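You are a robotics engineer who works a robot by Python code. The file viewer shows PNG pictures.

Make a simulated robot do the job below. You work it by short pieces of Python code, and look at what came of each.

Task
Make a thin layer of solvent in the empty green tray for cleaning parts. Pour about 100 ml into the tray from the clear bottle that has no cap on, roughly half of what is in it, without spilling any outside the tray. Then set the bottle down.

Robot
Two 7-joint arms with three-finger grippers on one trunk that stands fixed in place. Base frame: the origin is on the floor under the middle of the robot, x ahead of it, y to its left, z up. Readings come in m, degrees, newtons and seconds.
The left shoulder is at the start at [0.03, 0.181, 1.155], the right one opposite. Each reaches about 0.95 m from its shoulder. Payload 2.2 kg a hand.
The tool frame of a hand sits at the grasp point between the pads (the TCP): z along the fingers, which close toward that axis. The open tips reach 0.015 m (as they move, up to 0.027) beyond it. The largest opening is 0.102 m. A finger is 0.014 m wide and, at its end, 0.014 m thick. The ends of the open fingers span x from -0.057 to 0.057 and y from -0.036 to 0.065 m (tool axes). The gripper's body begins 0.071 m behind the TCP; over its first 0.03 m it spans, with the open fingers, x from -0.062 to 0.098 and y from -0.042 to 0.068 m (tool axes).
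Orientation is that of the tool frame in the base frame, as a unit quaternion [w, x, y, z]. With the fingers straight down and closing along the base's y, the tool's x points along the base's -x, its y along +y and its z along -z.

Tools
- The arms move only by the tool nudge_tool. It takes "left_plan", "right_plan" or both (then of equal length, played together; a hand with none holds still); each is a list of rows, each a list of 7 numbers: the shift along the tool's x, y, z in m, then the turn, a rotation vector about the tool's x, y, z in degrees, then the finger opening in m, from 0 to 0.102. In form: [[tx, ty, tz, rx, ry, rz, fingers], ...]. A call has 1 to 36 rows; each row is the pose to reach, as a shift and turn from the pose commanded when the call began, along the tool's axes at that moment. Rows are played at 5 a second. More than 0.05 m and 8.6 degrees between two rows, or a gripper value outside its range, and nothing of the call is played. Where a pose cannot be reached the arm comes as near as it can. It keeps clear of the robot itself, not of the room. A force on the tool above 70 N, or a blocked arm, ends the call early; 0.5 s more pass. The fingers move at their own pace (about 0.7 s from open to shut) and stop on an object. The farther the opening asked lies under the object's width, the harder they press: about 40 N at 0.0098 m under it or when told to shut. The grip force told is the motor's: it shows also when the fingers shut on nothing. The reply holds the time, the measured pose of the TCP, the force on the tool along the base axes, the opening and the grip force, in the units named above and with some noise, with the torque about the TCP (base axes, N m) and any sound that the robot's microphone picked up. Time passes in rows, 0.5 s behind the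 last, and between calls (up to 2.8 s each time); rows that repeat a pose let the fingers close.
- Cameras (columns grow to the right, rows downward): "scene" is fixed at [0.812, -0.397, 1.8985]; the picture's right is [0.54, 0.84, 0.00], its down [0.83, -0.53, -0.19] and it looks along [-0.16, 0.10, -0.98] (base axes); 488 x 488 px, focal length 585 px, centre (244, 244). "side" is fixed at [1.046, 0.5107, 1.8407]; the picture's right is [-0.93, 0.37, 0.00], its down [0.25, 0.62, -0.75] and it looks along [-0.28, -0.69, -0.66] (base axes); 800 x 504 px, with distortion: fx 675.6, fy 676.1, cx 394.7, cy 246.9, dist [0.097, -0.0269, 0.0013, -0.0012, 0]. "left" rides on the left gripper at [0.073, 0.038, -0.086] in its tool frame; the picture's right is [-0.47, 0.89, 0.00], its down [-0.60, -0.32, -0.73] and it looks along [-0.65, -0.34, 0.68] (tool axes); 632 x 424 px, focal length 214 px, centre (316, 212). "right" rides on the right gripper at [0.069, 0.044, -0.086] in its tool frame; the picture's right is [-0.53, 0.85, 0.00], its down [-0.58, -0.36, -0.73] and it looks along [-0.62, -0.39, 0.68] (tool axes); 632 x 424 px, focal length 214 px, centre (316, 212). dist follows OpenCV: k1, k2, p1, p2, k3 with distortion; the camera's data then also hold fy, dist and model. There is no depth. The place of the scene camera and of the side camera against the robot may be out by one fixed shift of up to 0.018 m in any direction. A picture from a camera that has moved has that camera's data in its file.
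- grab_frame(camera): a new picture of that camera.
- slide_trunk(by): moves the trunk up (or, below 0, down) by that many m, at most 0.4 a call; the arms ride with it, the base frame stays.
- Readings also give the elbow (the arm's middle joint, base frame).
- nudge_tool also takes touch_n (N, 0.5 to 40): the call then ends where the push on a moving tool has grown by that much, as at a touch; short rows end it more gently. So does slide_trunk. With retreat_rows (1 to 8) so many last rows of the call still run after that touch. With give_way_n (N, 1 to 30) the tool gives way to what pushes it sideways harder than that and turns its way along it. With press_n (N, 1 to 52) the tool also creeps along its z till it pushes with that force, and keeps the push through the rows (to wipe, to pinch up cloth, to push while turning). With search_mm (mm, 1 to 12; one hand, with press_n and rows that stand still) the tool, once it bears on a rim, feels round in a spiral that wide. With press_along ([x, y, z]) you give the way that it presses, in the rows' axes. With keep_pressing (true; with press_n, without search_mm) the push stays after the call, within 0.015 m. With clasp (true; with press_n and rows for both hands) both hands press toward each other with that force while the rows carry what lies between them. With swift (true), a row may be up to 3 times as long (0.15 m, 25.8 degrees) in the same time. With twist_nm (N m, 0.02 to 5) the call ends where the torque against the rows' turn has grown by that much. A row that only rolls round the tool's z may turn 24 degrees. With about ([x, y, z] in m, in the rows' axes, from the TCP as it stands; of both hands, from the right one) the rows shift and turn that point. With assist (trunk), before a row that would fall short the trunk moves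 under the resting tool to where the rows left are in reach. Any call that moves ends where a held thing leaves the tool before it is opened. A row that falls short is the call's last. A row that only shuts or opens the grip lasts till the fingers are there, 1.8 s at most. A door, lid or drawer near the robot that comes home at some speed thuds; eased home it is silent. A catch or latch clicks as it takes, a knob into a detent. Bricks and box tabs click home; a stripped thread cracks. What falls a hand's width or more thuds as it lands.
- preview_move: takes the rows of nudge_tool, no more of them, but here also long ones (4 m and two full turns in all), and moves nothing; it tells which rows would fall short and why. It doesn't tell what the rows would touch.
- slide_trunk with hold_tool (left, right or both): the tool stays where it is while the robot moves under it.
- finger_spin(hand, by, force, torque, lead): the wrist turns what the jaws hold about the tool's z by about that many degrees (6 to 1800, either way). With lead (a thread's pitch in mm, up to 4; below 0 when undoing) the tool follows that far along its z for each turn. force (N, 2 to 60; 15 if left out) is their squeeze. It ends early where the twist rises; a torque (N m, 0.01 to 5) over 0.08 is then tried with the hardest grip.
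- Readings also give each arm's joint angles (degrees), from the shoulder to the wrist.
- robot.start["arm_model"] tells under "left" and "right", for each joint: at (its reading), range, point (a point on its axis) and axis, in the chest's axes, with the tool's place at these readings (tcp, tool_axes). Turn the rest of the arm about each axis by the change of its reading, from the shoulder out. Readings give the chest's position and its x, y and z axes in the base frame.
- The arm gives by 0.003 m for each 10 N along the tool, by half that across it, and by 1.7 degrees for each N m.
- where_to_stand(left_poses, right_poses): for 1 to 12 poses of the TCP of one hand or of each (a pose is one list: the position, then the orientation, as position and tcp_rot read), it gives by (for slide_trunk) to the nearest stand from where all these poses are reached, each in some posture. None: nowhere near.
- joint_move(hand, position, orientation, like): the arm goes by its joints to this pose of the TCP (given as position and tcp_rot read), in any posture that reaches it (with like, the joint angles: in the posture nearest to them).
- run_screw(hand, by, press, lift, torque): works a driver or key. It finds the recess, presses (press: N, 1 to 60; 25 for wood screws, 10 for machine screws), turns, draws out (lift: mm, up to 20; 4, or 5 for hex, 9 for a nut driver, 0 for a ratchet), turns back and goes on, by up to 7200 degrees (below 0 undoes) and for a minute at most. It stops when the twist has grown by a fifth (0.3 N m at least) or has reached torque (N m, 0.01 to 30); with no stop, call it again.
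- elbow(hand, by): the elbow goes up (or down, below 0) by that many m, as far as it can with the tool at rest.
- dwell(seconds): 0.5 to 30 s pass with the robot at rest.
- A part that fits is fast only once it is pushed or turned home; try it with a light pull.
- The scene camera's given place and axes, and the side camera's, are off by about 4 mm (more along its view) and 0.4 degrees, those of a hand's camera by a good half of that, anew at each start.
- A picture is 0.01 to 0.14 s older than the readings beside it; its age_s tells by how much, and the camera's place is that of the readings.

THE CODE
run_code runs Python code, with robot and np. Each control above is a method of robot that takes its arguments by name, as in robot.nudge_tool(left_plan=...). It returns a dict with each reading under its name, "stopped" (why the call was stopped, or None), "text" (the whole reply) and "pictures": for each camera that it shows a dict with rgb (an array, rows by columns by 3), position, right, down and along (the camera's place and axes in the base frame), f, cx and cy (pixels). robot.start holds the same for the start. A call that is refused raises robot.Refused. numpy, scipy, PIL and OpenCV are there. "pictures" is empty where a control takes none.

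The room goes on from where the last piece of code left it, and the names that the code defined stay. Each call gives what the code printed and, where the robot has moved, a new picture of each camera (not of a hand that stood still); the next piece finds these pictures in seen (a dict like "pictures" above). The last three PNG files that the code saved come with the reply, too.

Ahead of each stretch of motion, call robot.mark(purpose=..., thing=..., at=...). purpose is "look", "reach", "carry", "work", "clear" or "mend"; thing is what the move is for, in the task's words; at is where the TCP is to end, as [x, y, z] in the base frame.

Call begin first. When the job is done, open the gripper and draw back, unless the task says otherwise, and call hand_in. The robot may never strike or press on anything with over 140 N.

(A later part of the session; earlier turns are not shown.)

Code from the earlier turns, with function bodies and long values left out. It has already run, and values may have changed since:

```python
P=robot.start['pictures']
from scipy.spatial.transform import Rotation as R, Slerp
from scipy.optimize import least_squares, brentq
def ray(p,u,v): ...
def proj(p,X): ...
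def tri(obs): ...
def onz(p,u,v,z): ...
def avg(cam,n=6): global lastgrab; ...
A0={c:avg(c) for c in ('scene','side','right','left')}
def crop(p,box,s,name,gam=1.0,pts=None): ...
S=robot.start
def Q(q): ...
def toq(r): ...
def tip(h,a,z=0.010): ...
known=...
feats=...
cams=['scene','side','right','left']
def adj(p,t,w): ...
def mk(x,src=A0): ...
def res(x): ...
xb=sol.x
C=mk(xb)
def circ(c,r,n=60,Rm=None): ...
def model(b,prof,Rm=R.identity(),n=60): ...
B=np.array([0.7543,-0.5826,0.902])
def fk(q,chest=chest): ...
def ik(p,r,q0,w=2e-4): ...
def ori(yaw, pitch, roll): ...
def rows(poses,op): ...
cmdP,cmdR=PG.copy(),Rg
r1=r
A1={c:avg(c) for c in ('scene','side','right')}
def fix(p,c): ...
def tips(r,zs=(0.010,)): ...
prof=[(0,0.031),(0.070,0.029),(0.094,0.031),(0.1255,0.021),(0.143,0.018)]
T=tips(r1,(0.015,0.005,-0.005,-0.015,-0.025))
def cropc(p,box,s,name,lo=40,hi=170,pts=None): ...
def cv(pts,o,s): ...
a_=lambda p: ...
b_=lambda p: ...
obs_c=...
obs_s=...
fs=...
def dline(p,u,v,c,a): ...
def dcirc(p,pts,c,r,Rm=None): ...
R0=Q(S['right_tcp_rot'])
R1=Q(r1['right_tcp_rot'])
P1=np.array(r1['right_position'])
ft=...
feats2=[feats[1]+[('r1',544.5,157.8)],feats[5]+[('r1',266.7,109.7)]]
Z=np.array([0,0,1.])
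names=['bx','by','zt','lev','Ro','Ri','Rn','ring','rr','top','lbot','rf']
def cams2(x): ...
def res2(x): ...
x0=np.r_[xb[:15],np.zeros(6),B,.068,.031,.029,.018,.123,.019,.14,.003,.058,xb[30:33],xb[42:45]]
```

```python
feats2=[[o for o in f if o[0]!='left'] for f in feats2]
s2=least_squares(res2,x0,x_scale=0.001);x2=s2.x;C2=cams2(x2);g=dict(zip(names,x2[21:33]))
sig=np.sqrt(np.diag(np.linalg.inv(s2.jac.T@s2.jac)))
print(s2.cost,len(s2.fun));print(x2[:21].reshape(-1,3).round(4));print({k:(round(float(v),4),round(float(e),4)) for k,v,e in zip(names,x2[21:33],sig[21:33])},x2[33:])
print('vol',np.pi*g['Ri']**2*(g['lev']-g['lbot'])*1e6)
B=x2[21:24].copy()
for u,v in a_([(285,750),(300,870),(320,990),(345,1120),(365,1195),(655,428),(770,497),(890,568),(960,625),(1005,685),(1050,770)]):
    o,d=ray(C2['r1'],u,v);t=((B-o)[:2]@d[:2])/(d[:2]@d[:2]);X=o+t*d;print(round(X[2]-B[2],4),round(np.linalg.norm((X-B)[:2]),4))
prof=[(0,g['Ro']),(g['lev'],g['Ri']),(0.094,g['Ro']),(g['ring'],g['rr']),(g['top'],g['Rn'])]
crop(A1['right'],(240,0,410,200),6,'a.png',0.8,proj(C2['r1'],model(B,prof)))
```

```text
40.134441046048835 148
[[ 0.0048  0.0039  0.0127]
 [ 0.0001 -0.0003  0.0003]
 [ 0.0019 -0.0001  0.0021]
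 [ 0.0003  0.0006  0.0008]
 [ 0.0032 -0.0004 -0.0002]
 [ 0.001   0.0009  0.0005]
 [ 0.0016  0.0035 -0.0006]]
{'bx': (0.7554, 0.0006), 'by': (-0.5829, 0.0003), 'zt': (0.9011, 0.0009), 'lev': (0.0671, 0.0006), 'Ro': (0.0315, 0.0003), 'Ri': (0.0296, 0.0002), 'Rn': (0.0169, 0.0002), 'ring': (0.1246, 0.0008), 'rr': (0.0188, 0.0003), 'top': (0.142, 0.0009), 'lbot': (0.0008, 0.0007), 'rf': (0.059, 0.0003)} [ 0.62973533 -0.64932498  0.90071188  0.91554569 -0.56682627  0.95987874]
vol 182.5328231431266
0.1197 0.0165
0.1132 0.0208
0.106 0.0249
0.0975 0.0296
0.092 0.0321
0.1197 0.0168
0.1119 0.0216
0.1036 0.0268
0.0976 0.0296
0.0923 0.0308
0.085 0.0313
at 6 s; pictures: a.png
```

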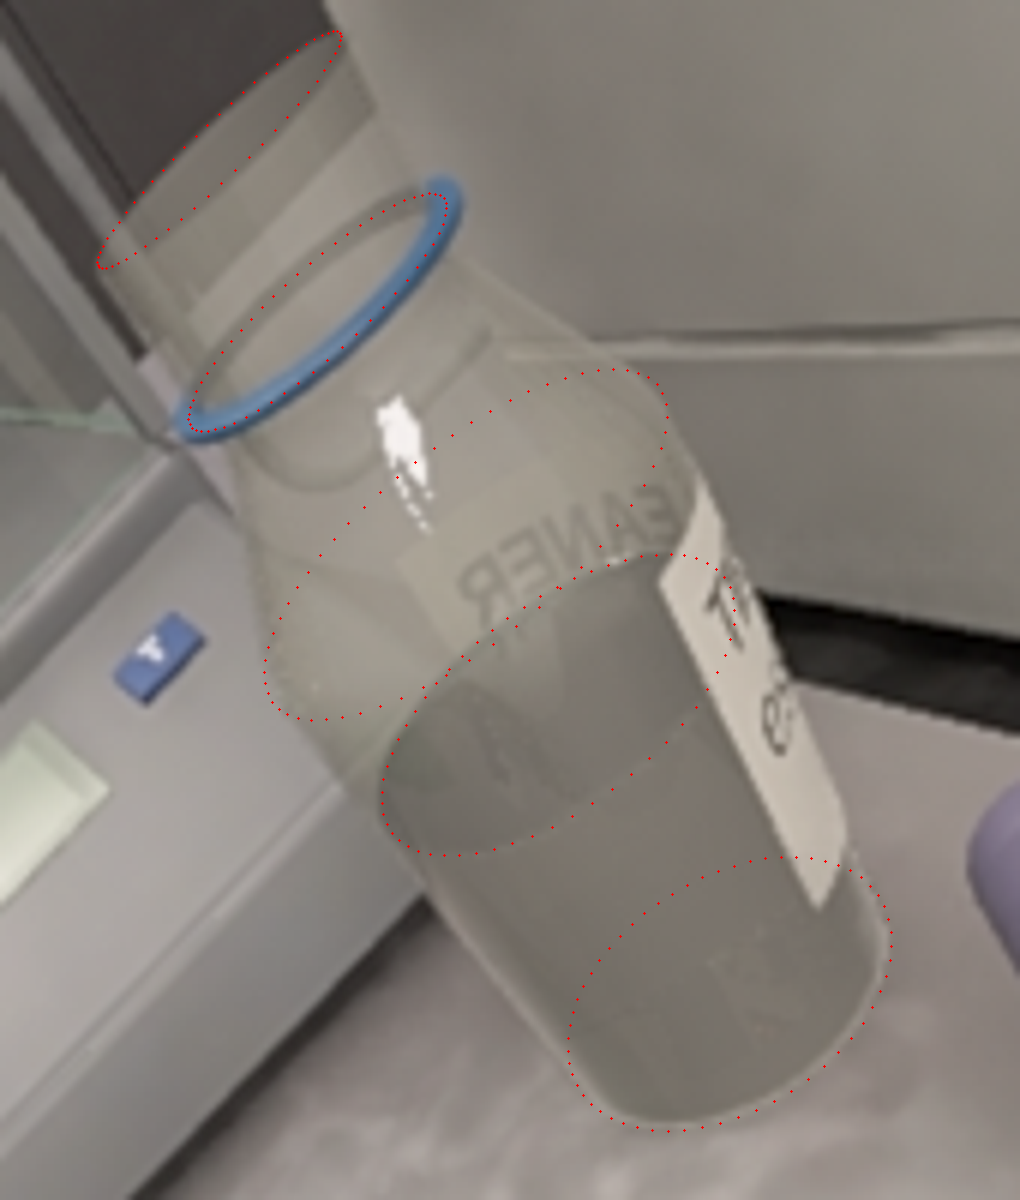

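```python
X,e=tri([(C2['scene'],448.6,42.6),(C2['side'],517,181)]);print(Q(S['left_tcp_rot']).inv().apply(X-S['left_position']),e)
X2=onz(C2['side'],537,189.4,X[2]);print(Q(S['left_tcp_rot']).inv().apply(X2-S['left_position']))
Rg=ori(-31,6,2)
G1=B+Rg.apply([0,-0.0125,0.004]);G1[2]=B[2]+0.064
G2=B+Rg.apply([0,-0.0117,0.004]);G2[2]=B[2]+0.0575
print(G1,G2)
for Gx,rc_,zt_ in((G1,.059,.015),(G2,.054,.018),(G2,.0502,.02)):
    u=np.array([np.cos(np.radians(210)),np.sin(np.radians(210)),0])
    print((Gx+Rg.apply(u*rc_+Z*zt_))[2]-.007-B[2],(Gx+Rg.apply(u*(rc_+.003)+Z*(zt_-.047)))[2]-.009-B[2])
def ease(n): t=np.linspace(0,1,n+1)[1:]; return t*t*(3-2*t)
def seg(p0,r0,p1,r1_,n):
    sl=Slerp([0,1],R.concatenate([r0,r1_]));return [(p0+(p1-p0)*s,sl(min(s,1))) for s in ease(n)]
print(robot.preview_move(right_plan=rows(seg(cmdP,cmdR,G1,Rg,9),0.102))['text'])
```

```text
[-0.06083828  0.01907836 -0.0871    ] [[-0.0, -0.3], [-0.3, 0.1]]
[-0.04685408  0.04277922 -0.0871    ]
[ 0.76527775 -0.57425621  0.965068  ] [ 0.76486347 -0.57494003  0.958568  ]
0.005671331453761419 0.006053962027482318
0.0030747580637232597 0.0034573886374440477
0.0060706302570090465 0.0064532608307299455
every row is in reach
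at 6 s; pictures: scene, side
```

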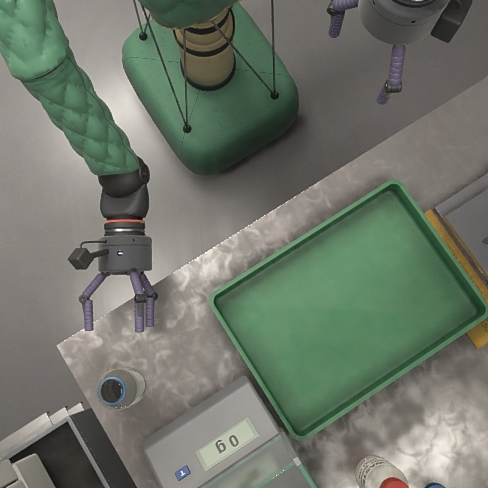

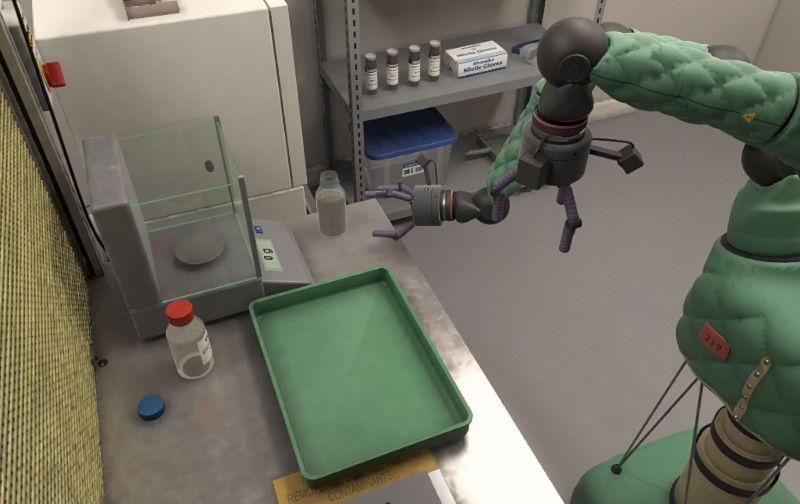

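```python
def go(poses,op,**kw):
    global cmdP,cmdR
    r=robot.nudge_tool(right_plan=rows(poses,op),**kw)
    if r['stopped']: cmdP,cmdR=np.array(r['right_position']),Q(r['right_tcp_rot'])
    else: cmdP,cmdR=poses[-1][0].copy(),poses[-1][1]
    print('\n'.join(l for l in r['text'].split('\n') if not l.startswith(('left','chest axes'))));print('stopped',r['stopped'],'err',(np.array(r['right_position'])-poses[-1][0]).round(4),(Q(r['right_tcp_rot'])*poses[-1][1].inv()).as_rotvec(degrees=True).round(2))
    return r
robot.mark(purpose="reach",thing="clear bottle that has no cap on",at=[float(v) for v in G2])
r2=go(seg(cmdP,cmdR,G1,Rg,10),0.102)
def hand(r,n=4):
    Rr=Q(r['right_tcp_rot']);return adj(avg('right',n),Rr.apply(x2[15:18]),Rr.apply(x2[18:21]))
h2=hand(r2);crop(h2,(0,0,632,424),2,'a.png',0.8,proj(h2,model(B,prof)))
crop(r2['pictures']['scene'],(65,320,175,430),8,'b.png');crop(r2['pictures']['side'],(295,150,405,250),8,'c.png')
```

```text
t: 7.9
right_position: [0.7669, -0.5752, 0.9641]
right_tcp_rot: [0.167, 0.714, -0.209, 0.647]
right_wrist_force: [-0.7, 0.1, -0.3]
right_ft_torque: [0.0, 0.0, 0.0]
right_opening: 0.0993
right_grasp_force: 0.0
right_joint angles: [30.3, 53.8, 14.8, 63.2, 0.9, -46.4, 164.0]
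right_elbow: [0.3233, -0.3927, 1.2335]
right joints allow a turn about the tool's z of: [0.0, -330.0]
trunk travel left (down, up): [-0.239, 0.301]
chest position: [0.0045, -0.0024, 1.1545]
stopped None err [ 0.0016 -0.0009 -0.001 ] [-0.06  0.2   0.23]
Traceback (most recent call last):
  File "code16", line 13, in <module>
    crop(r2['pictures']['scene'],(65,320,175,430),8,'b.png');crop(r2['pictures']['side'],(295,150,405,250),8,'c.png')
         ~~~~~~~~~~~~~~^^^^^^^^^
KeyError: 'scene'
at 8 s; pictures: scene, right, side, a.png
```

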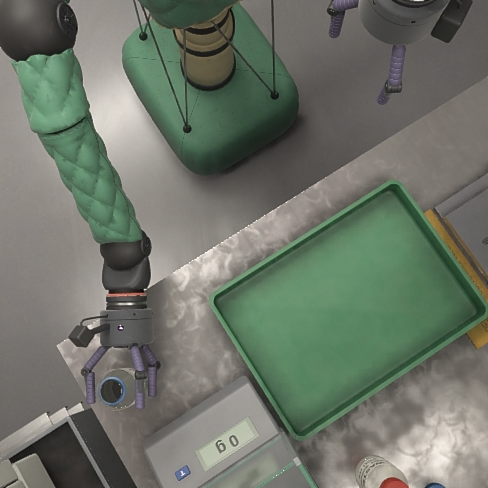

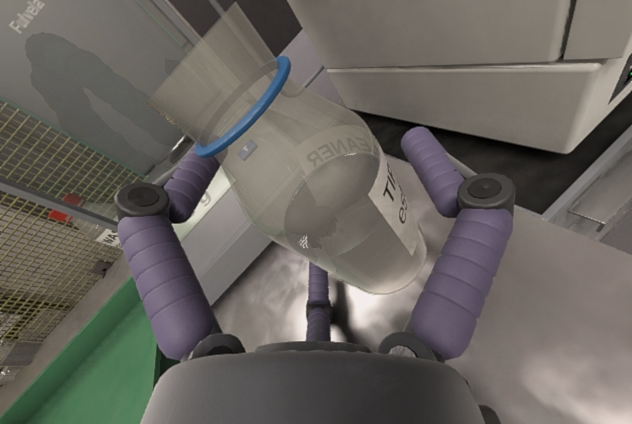

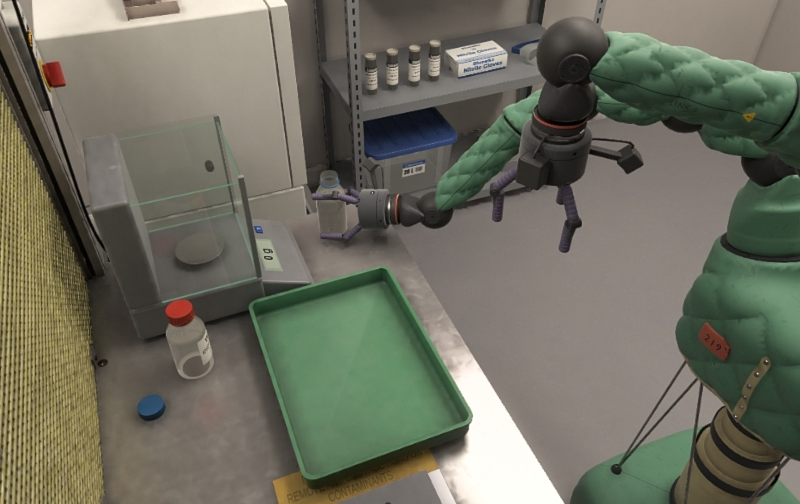

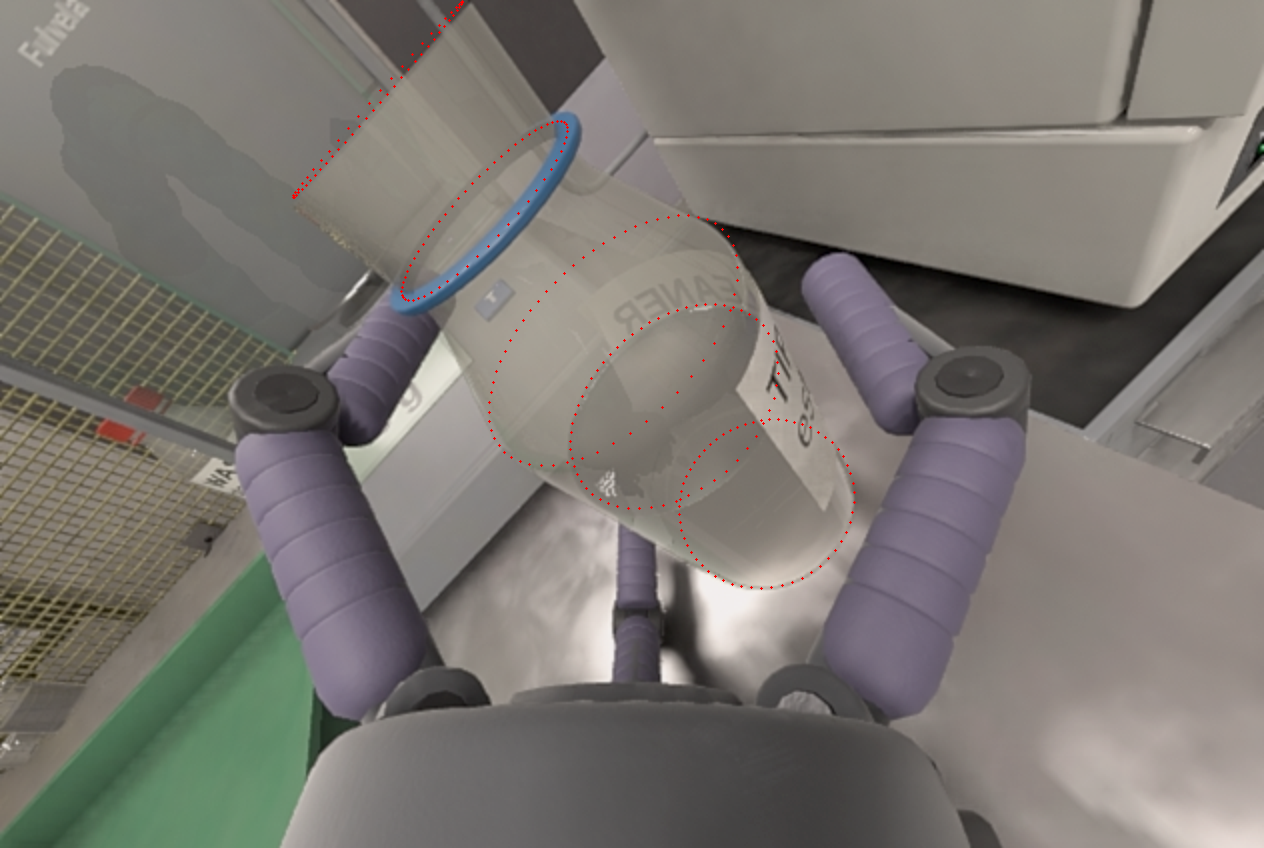

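```python
G2[2]=B[2]+0.0587
ps=[(G1+(G2-G1)*s,Rg) for s in(0.05,0.2,0.5,0.85,1,1,1,1,1)]
r3=go(ps,[0.090,0.090,0.090,0.090,0.086,0.082,0.076,0.076,0.076])
h3=hand(r3);crop(h3,(0,0,632,424),2,'a.png',0.8,proj(h3,model(B,prof)))
crop(avg('scene',3),(65,320,175,430),8,'b.png',0.8,proj(C2['scene'],model(B,prof[3:4])));crop(avg('side',3),(295,150,405,250),8,'c.png',0.8,proj(C2['side'],model(B,prof[3:])))
```

```text
t: 10.7
right_position: [0.7669, -0.5752, 0.9598]
right_tcp_rot: [0.166, 0.715, -0.21, 0.647]
right_wrist_force: [0.4, -0.3, -0.8]
right_mean force: [0.26, 0.14, 0.42]
right_ft_torque: [-0.01, -0.01, 0.01]
right_opening: 0.0797
right_grasp_force: 23.1
right_joint angles: [30.5, 54.3, 14.8, 62.9, 0.7, -46.3, 164.3]
right_elbow: [0.3249, -0.3938, 1.2296]
right joints allow a turn about the tool's z of: [0.0, -330.0]
trunk travel left (down, up): [-0.239, 0.301]
chest position: [0.0046, -0.0025, 1.1545]
stopped None err [ 0.002  -0.0003  0.    ] [0.11 0.23 0.24]
at 11 s; pictures: scene, right, side, a.png, b.png, c.png
```

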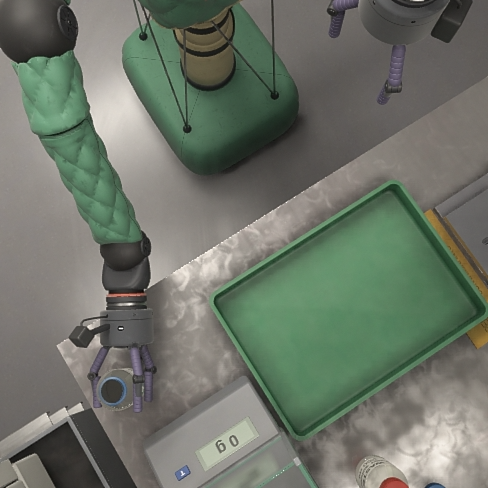

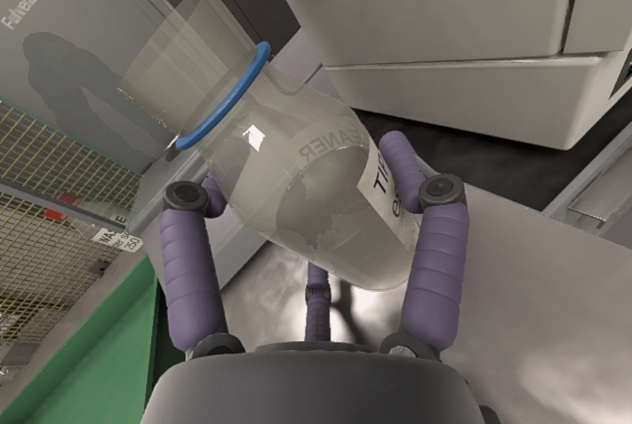

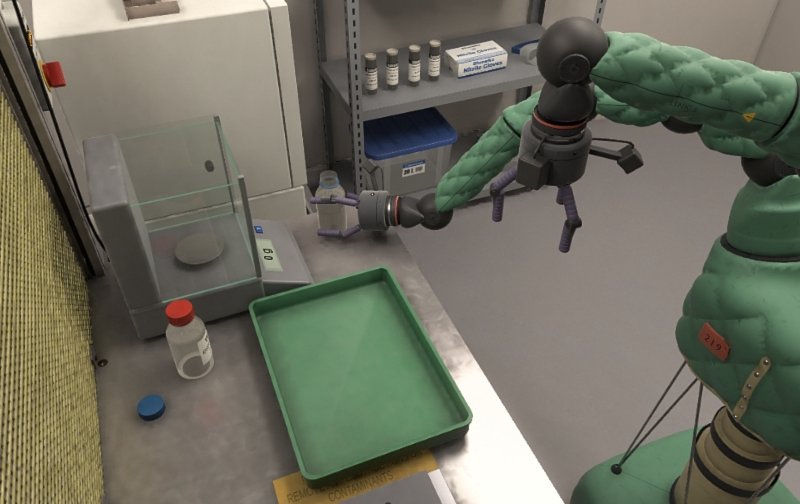

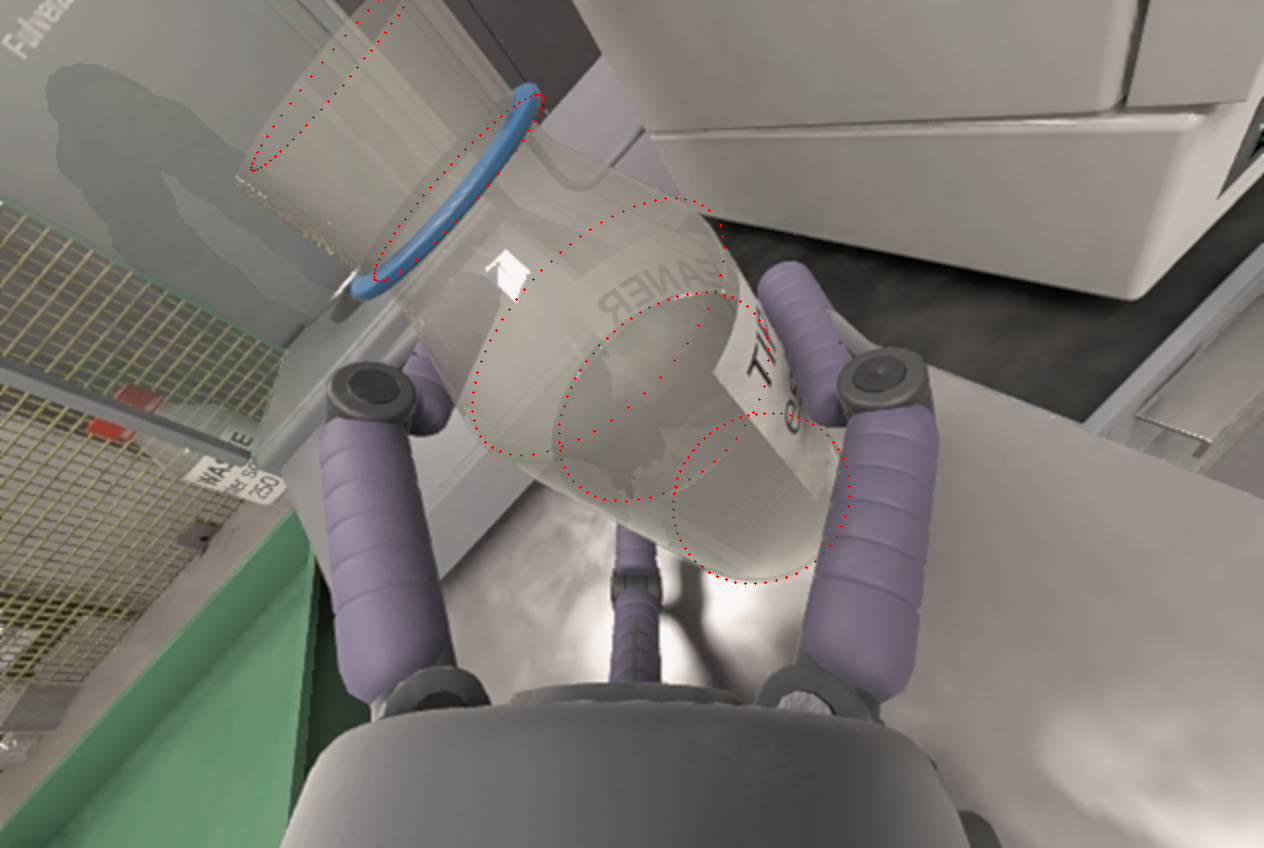

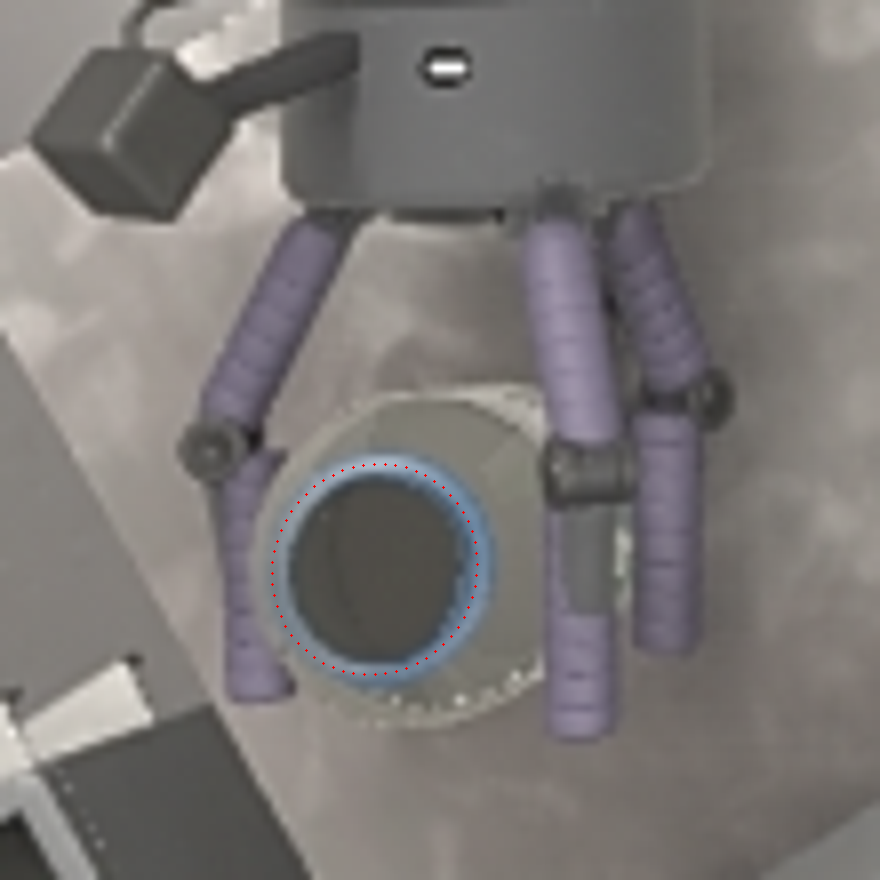

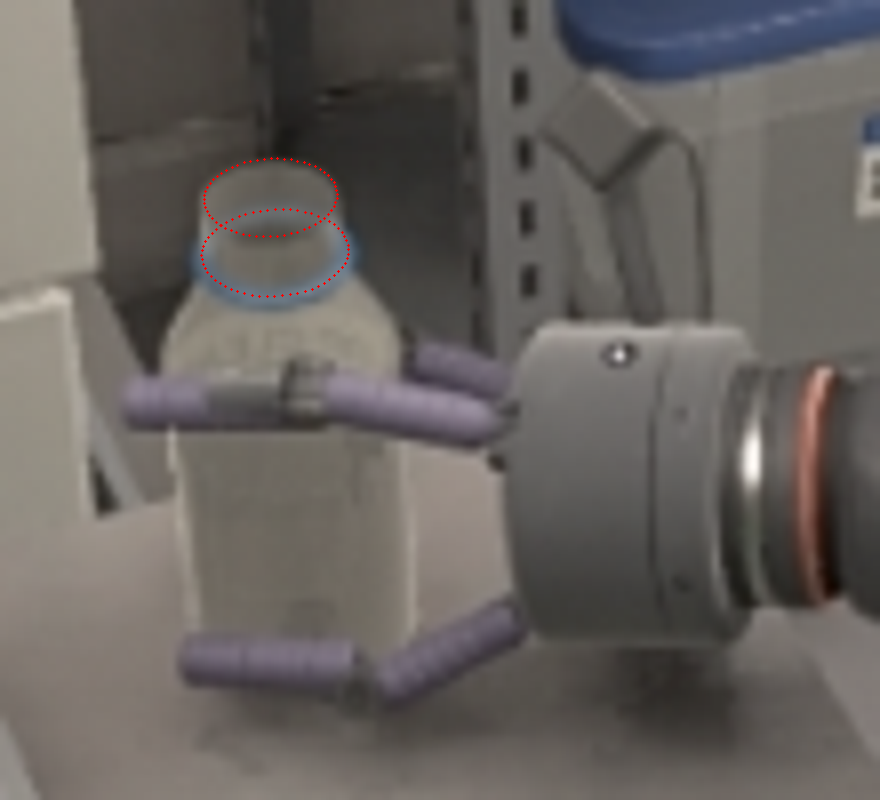

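```python
hs=np.linspace(0.0015,0.142,400);dh=hs[1]-hs[0]
def rin(h,Ri=0.0296,Rn=0.015): return np.interp(h,[0,0.091,0.097,0.1195,0.15],[Ri,Ri,Ri-0.0016,Rn,Rn])
def vol(th,c,**k):
    # liquid where h*cos(th)-s*sin(th)<c, s toward the pouring side
    r=rin(hs,**k);t=np.radians(max(th,0.01));s=np.clip((hs*np.cos(t)-c)/np.sin(t)/r,-1,1)
    return float((r*r*(np.arccos(s)-s*np.sqrt(1-s*s))).sum()*dh*1e6)
def vret(th,Rn=0.015): t=np.radians(th);return vol(th,0.142*np.cos(t)-Rn*np.sin(t),Rn=Rn)
print(vol(0,0.0671))
for th in range(56,92,2): print(th,round(vret(th),1),round(vret(th,0.0165),1))
Pg=np.array(r3['right_position']);Rgm=Q(r3['right_tcp_rot']);G2c,Rgc=cmdP.copy(),cmdR
bT=Rgm.inv().apply(B-Pg);aT=Rgm.inv().apply(Z);print(bT,aT)
```

```text
181.2501313212971
56 286.6 285.4
58 282.3 280.7
60 277.4 275.2
62 271.7 268.9
64 265.0 261.6
66 257.2 253.0
68 247.8 242.8
70 236.5 230.5
72 222.7 215.5
74 205.8 197.7
76 187.2 178.7
78 167.8 159.0
80 148.0 139.1
82 128.2 119.3
84 108.7 99.8
86 89.6 80.9
88 71.2 62.9
90 53.9 46.2
[-0.05856457  0.01452385  0.00048393] [ 0.99344976 -0.03430888 -0.10899759]
at 11 s; pictures: none, as the robot has not moved
```

```python
from scipy.interpolate import CubicSpline
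E=lambda a,d:R.from_euler(a,d,degrees=True)
Rrel=Rgm.inv()*E('z',-31)
def Rtool(yaw,th,beta): return E('z',yaw)*E('x',-th)*E('z',beta)*Rrel.inv()
def bez(Pts,s):
    Pts=[np.array(p,float) for p in Pts]
    while len(Pts)>1: Pts=[a+(b-a)*s for a,b in zip(Pts[:-1],Pts[1:])]
    return Pts[0]
Hv=np.array([0.812,-0.29,1.015])
cp=[cmdP,cmdP+[0,0,.09],cmdP+[0,.03,.085],Hv+[-.01,-.1,.025],Hv]
ps=[];q=np.array(r3['right_joint angles'])
for s in ease(22):
    p=bez(cp,s);f=(p[1]-cmdP[1])/(Hv[1]-cmdP[1]);rr_=Rtool(-31+21*f,2*min(1,s*4)+18*f**2,0);ps.append((p,rr_))
    q,e=ik(p,rr_,q);print(p.round(3),q.round())
pv=robot.preview_move(right_plan=rows(ps,0.076));print(pv['text'])
if pv['text'].startswith('every row'):
    robot.mark(purpose="carry",thing="clear bottle that has no cap on",at=[float(v) for v in Hv])
    r4=go(ps,0.076)
    h4=hand(r4)
    def bpose(r): Rr=Q(r['right_tcp_rot']);return np.array(r['right_position'])+Rr.apply(bT),Rr*Rrel
    b,Rb=bpose(r4);crop(h4,(0,0,632,424),2,'a.png',0.8,proj(h4,model(b,[prof[i] for i in(0,2,3,4)],Rb)))
```

```text
[ 0.765 -0.575  0.962] [ 30.  55.  14.  62.   1. -46. 164.]
[ 0.765 -0.575  0.968] [ 30.  55.  14.  62.   1. -45. 164.]
[ 0.765 -0.574  0.977] [ 30.  53.  14.  63.   1. -45. 163.]
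[ 0.765 -0.573  0.987] [ 30.  52.  14.  64.   2. -45. 163.]
[ 0.765 -0.571  0.998] [ 29.  51.  14.  65.   2. -44. 162.]
[ 0.766 -0.567  1.009] [ 29.  49.  15.  66.   3. -44. 161.]
[ 0.767 -0.56   1.018] [ 28.  48.  15.  67.   3. -44. 160.]
[ 0.768 -0.551  1.026] [ 27.  47.  15.  68.   3. -44. 160.]
[ 0.77  -0.537  1.032] [ 26.  46.  15.  70.   3. -44. 159.]
[ 0.773 -0.52   1.036] [ 25.  45.  16.  71.   3. -45. 159.]
[ 0.777 -0.5    1.038] [ 24.  44.  16.  72.   3. -45. 158.]
[ 0.782 -0.476  1.038] [ 22.  44.  17.  73.   3. -46. 157.]
[ 0.786 -0.45   1.037] [ 20.  44.  18.  74.   3. -47. 156.]
[ 0.791 -0.423  1.035] [ 19.  44.  18.  74.   4. -47. 154.]
[ 0.796 -0.396  1.033] [ 17.  44.  19.  75.   4. -48. 151.]
[ 0.801 -0.37   1.03 ] [ 15.  45.  19.  75.   4. -49. 149.]
[ 0.804 -0.347  1.026] [ 14.  46.  19.  75.   4. -49. 146.]
[ 0.807 -0.327  1.023] [ 12.  46.  20.  75.   4. -50. 144.]
[ 0.81  -0.311  1.02 ] [ 11.  47.  20.  74.   4. -50. 142.]
[ 0.811 -0.299  1.017] [ 10.  47.  20.  74.   4. -50. 141.]
[ 0.812 -0.292  1.016] [ 10.  48.  20.  74.   4. -51. 140.]
[ 0.812 -0.29   1.015] [ 10.  48.  20.  74.   4. -51. 140.]
every row is in reach
t: 15.7
right_position: [0.8117, -0.2904, 1.0154]
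right_tcp_rot: [0.174, 0.742, 0.042, 0.646]
right_wrist_force: [-0.6, -0.4, -2.2]
right_ft_torque: [-0.01, 0.0, 0.01]
right_opening: 0.0797
right_grasp_force: 23.3
right_joint angles: [9.7, 48.0, 17.2, 77.9, 4.4, -51.8, 139.5]
right_elbow: [0.3491, -0.2911, 1.2942]
right joints allow a turn about the tool's z of: [30.0, -310.0]
trunk travel left (down, up): [-0.239, 0.301]
chest position: [0.0046, -0.0012, 1.154]
stopped None err [-0.0003 -0.0004  0.0004] [-0.16  0.09  0.1 ]
at 16 s; pictures: scene, right, side, a.png
```

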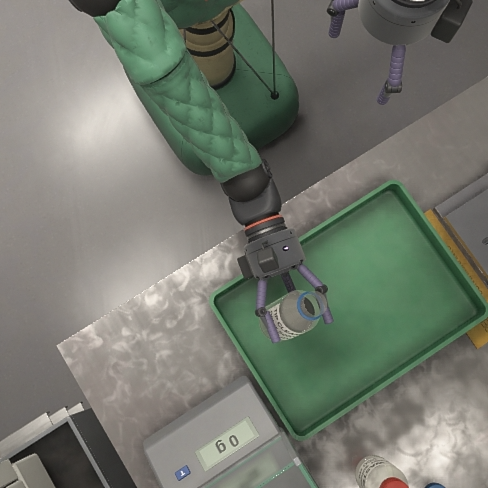

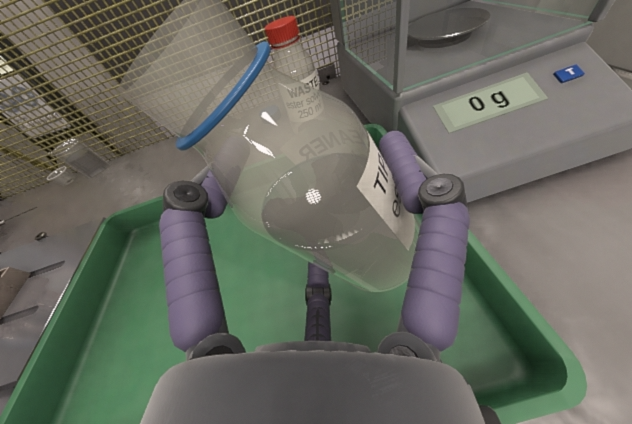

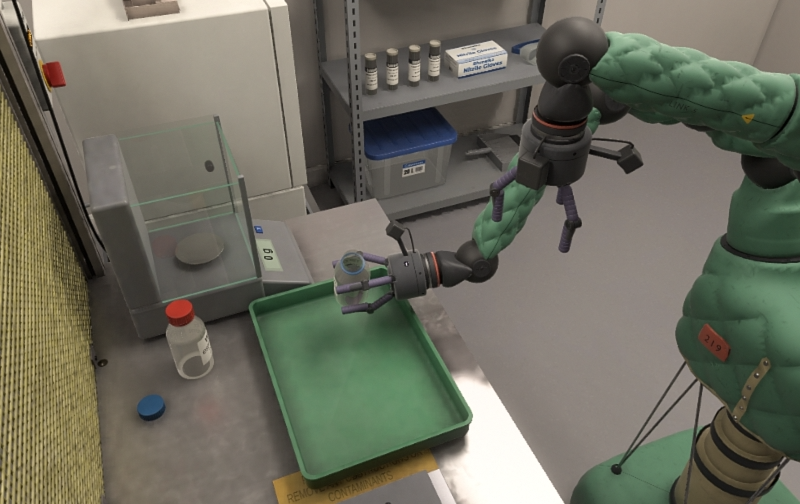

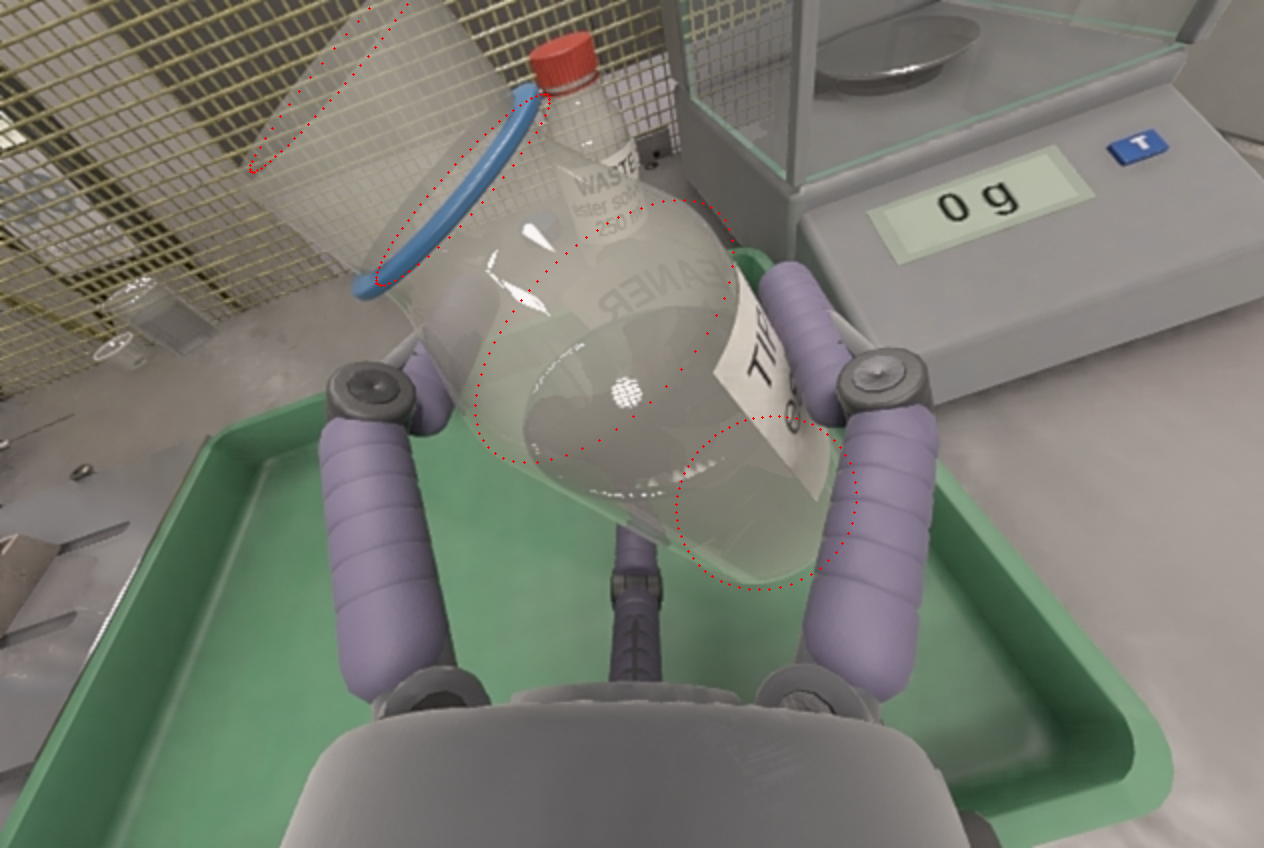

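```python
cropc(h3,(110,0,310,180),6,'a.png',40,190);cropc(h4,(220,110,440,300),6,'b.png',50,170)
```

```text
at 16 s; pictures: a.png, b.png
```

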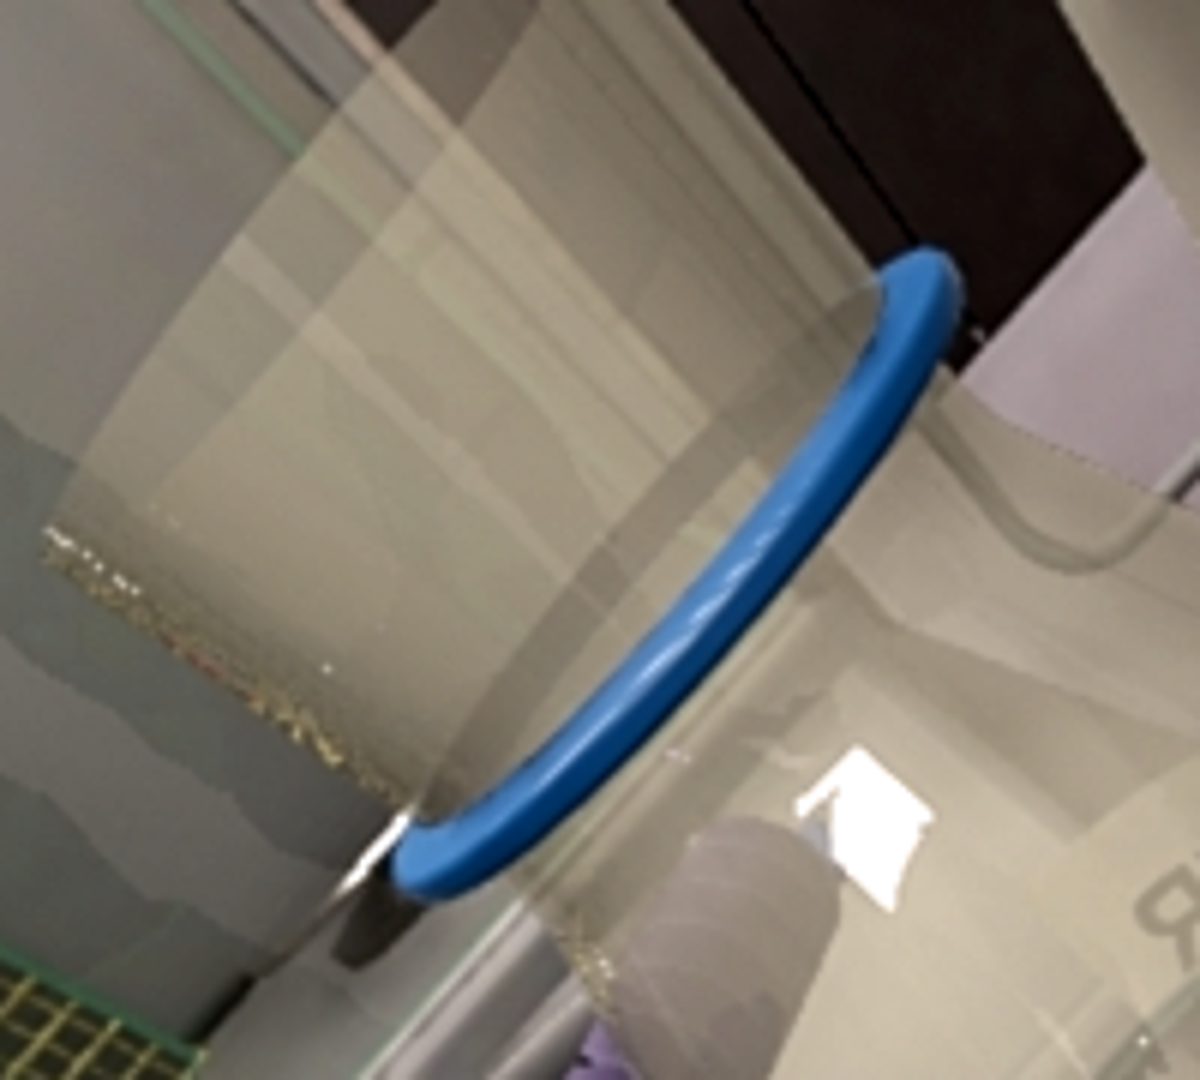

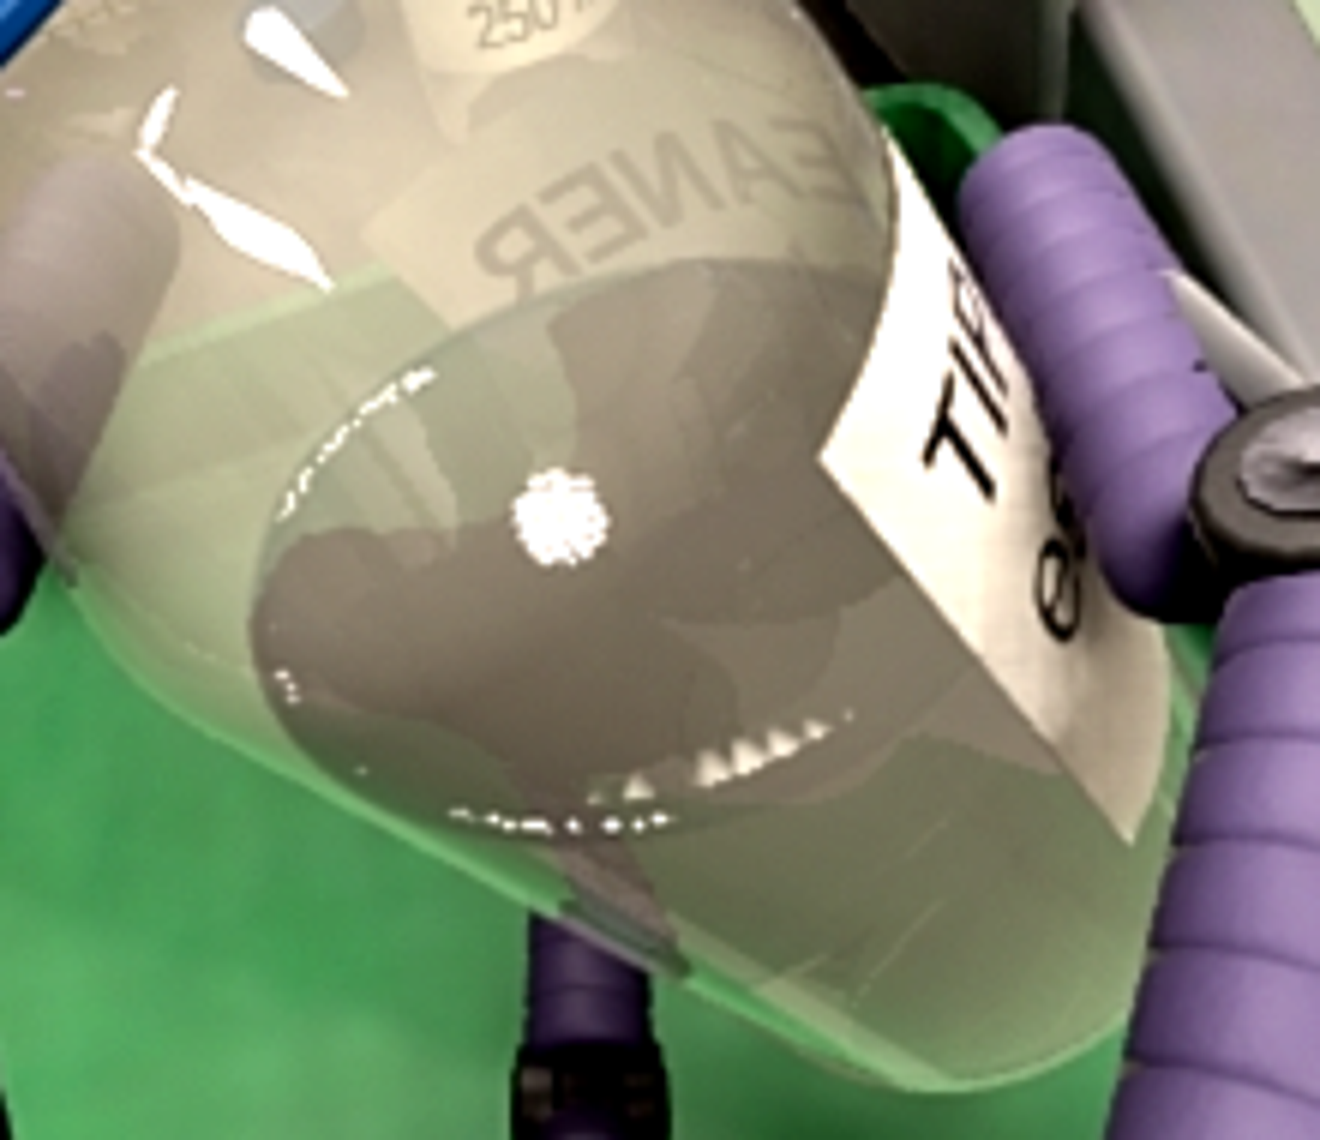

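```python
a_=lambda p:cv(p,(110,0),6); b_=lambda p:cv(p,(220,110),6)
oc={'ring':a_([(430,862),(500,825),(600,738),(700,632),(800,500),(880,385),(925,285),(780,385),(690,480),(590,590),(500,710)]),
'top':a_([(42,545),(130,385),(235,235),(340,108),(435,0),(535,10),(400,203),(290,332),(160,472)]),
'bot':b_([(860,1078),(950,1095),(1040,1075),(1115,1022)]),'lbot':b_([(940,1078),(1020,1066),(1100,1020)])}
os_={'Ro':b_([(200,732),(350,815),(520,908),(700,998),(880,115),(940,210),(1190,660)]),'Rn':a_([(60,570),(200,672),(380,800),(672,5),(770,135),(875,270)]),'Ri':b_([(420,828),(560,897),(680,958)])}
cam0=dict(position=np.zeros(3),right=np.array([1.,0,0]),down=np.array([0,1.,0]),along=Z,f=h4['f'],cx=316.,cy=212.)
def camR(h): return R.from_matrix(np.array([h['right'],h['down'],h['along']]).T)
Rc0=camR(h3).inv()*E('z',-31);bc0=camR(h3).inv().apply(B-h3['position'])
def res3(x):
    b=x[:3];Rb=Rc0*R.from_rotvec([x[3],x[4],0]);a=Rb.apply(Z);r=[]
    for k,hh,rad in(('ring',g['ring'],g['rr']),('top',g['top'],g['Rn']),('bot',0.0005,g['Ro']),('lbot',g['lbot'],g['Ri'])):
        r+=list(dcirc(cam0,oc[k],b+a*hh,rad,Rb)/0.7)
    for k,pts in os_.items(): r+=[(dline(cam0,u,v,b,a)-g[k])/0.0004 for u,v in pts]
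    return np.array(r)
s3=least_squares(res3,np.r_[bc0,0,0],x_scale=.001);print(s3.cost,len(s3.fun),Rc0.inv().apply(s3.x[:3]-bc0),np.degrees(s3.x[3:]))
bc=s3.x[:3];Rc=Rc0*R.from_rotvec([*s3.x[3:],0])
def bpose(h): return h['position']+camR(h).apply(bc),camR(h)*Rc
def tilt(h): return np.degrees(np.arccos(bpose(h)[1].apply(Z)[2]))
def surf(h,V):
    b,Rb=bpose(h);a=Rb.apply(Z);th=tilt(h);t=np.radians(th);c=brentq(lambda c:vol(th,c)-V,-.05,.15)
    e=-(Z-a*a[2]);e/=np.linalg.norm(e);w=np.cross(a,e)
    if th<40:
        ph=np.linspace(0,2*np.pi,200);s=.0296*np.cos(ph);hh=(c+s*np.sin(t))/np.cos(t);return b+np.outer(hh,a)+np.outer(s,e)+np.outer(.0296*np.sin(ph),w)
    s=(hs*np.cos(t)-c)/np.sin(t);r=rin(hs);m=abs(s)<r;ww=np.sqrt(r[m]**2-s[m]**2);mid=b+np.outer(hs[m],a)+np.outer(s[m],e)
    return np.vstack([mid+np.outer(ww,w),(mid-np.outer(ww,w))[::-1],mid[0]+np.outer(np.linspace(-1,1,100)*ww[0],w)])
def fitV(h,pts,Vs=np.arange(40,220,1.)):
    from scipy.spatial import cKDTree
    c=[np.sqrt(np.mean(cKDTree(proj(h,surf(h,V))).query(pts)[0]**2)) for V in Vs];i=np.argmin(c);return Vs[i],c[i]
print(tilt(h4),fitV(h4,b_([(248,630),(270,530),(350,410),(450,335),(570,282),(700,258),(830,263),(290,745),(400,810),(560,842),(720,828),(860,765)])))
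b,Rb=bpose(h4);crop(h4,(100,0,480,320),3,'a.png',0.8,proj(h4,np.vstack([model(b,[prof[i] for i in(0,3,4)],Rb),surf(h4,181)[::2]])))
```

```text
52.197004192373754 43 [-0.00077439 -0.00075371  0.00059849] [-1.22577206  0.0860949 ]
21.407330242772694 (np.float64(181.0), np.float64(1.6375643329330425))
at 16 s; pictures: a.png
```

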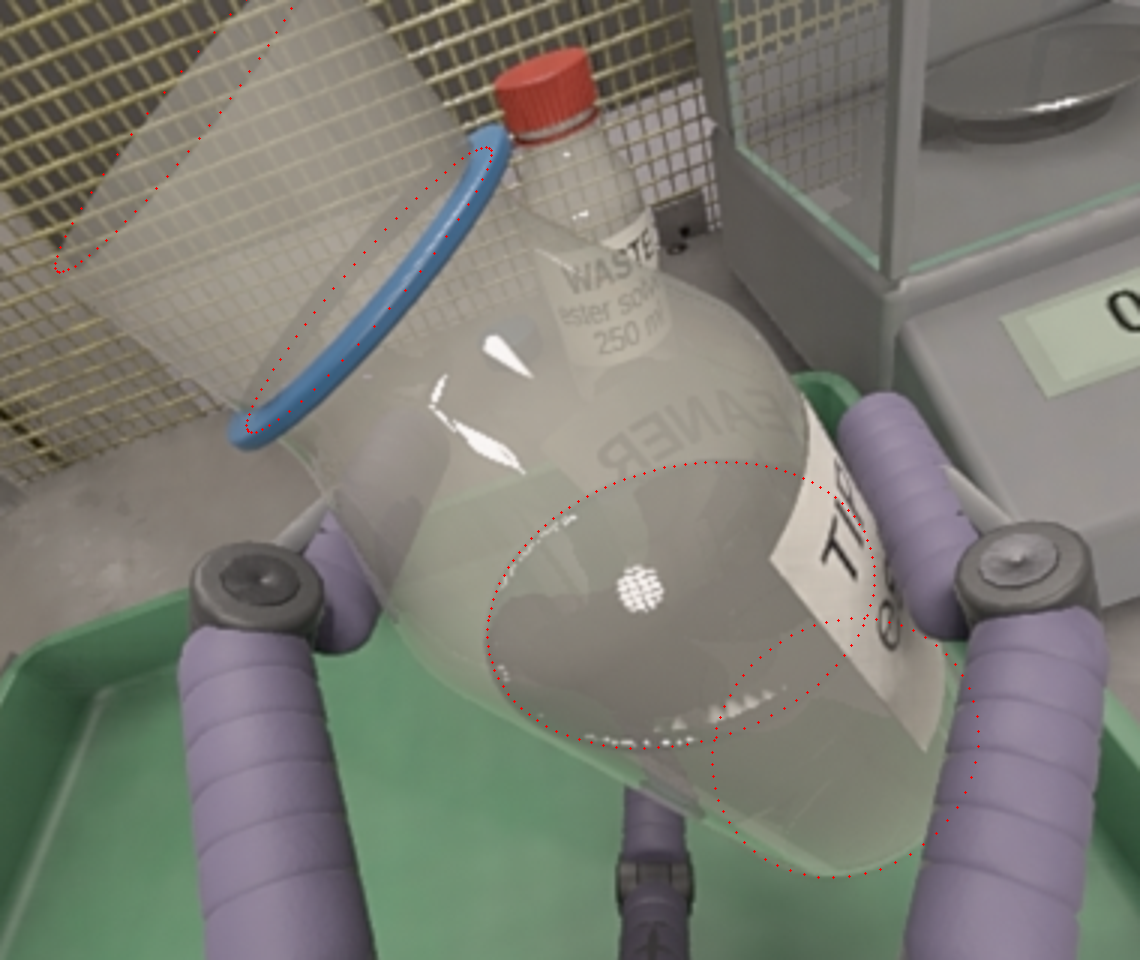

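```python
PP=np.array([0.815,-0.29,0.978])
ps=[(Hv+(PP-Hv)*s,Rtool(-10,20+53*s,7*s)) for s in ease(16)]
pv=robot.preview_move(right_plan=rows(ps,0.076));print(pv['text'])
if pv['text'].startswith('every row'):
    robot.mark(purpose="work",thing="pour solvent from the clear bottle into the green tray",at=[float(v) for v in PP])
    r5=go(ps,0.076);h5=hand(r5)
    b,Rb=bpose(h5);print(tilt(h5),'lip',b+Rb.apply([0,.016,.142]))
    crop(h5,(100,0,480,320),3,'a.png',0.8,proj(h5,np.vstack([model(b,[prof[i] for i in(3,)],Rb),surf(h5,181)[::6]])))
    crop(avg('side',3),(280,230,460,380),6,'b.png')
```

```text
every row is in reach
t: 19.2
right_position: [0.8152, -0.2907, 0.9788]
right_tcp_rot: [0.441, 0.666, 0.366, 0.478]
right_wrist_force: [0.1, -0.6, -2.0]
right_ft_torque: [0.0, 0.01, -0.01]
right_opening: 0.0797
right_grasp_force: 22.6
right_joint angles: [9.8, 51.7, 17.3, 74.9, 8.0, -50.7, 84.3]
right_elbow: [0.3577, -0.2848, 1.2723]
right joints allow a turn about the tool's z of: [80.0, -250.0]
trunk travel left (down, up): [-0.239, 0.301]
chest position: [0.0046, -0.0011, 1.154]
stopped None err [ 0.0002 -0.0007  0.0008] [ 0.26  0.1  -0.02]
74.03078123382319 lip [ 0.82181265 -0.2086672   0.99714414]
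at 20 s; pictures: scene, right, side, a.png, b.png
```

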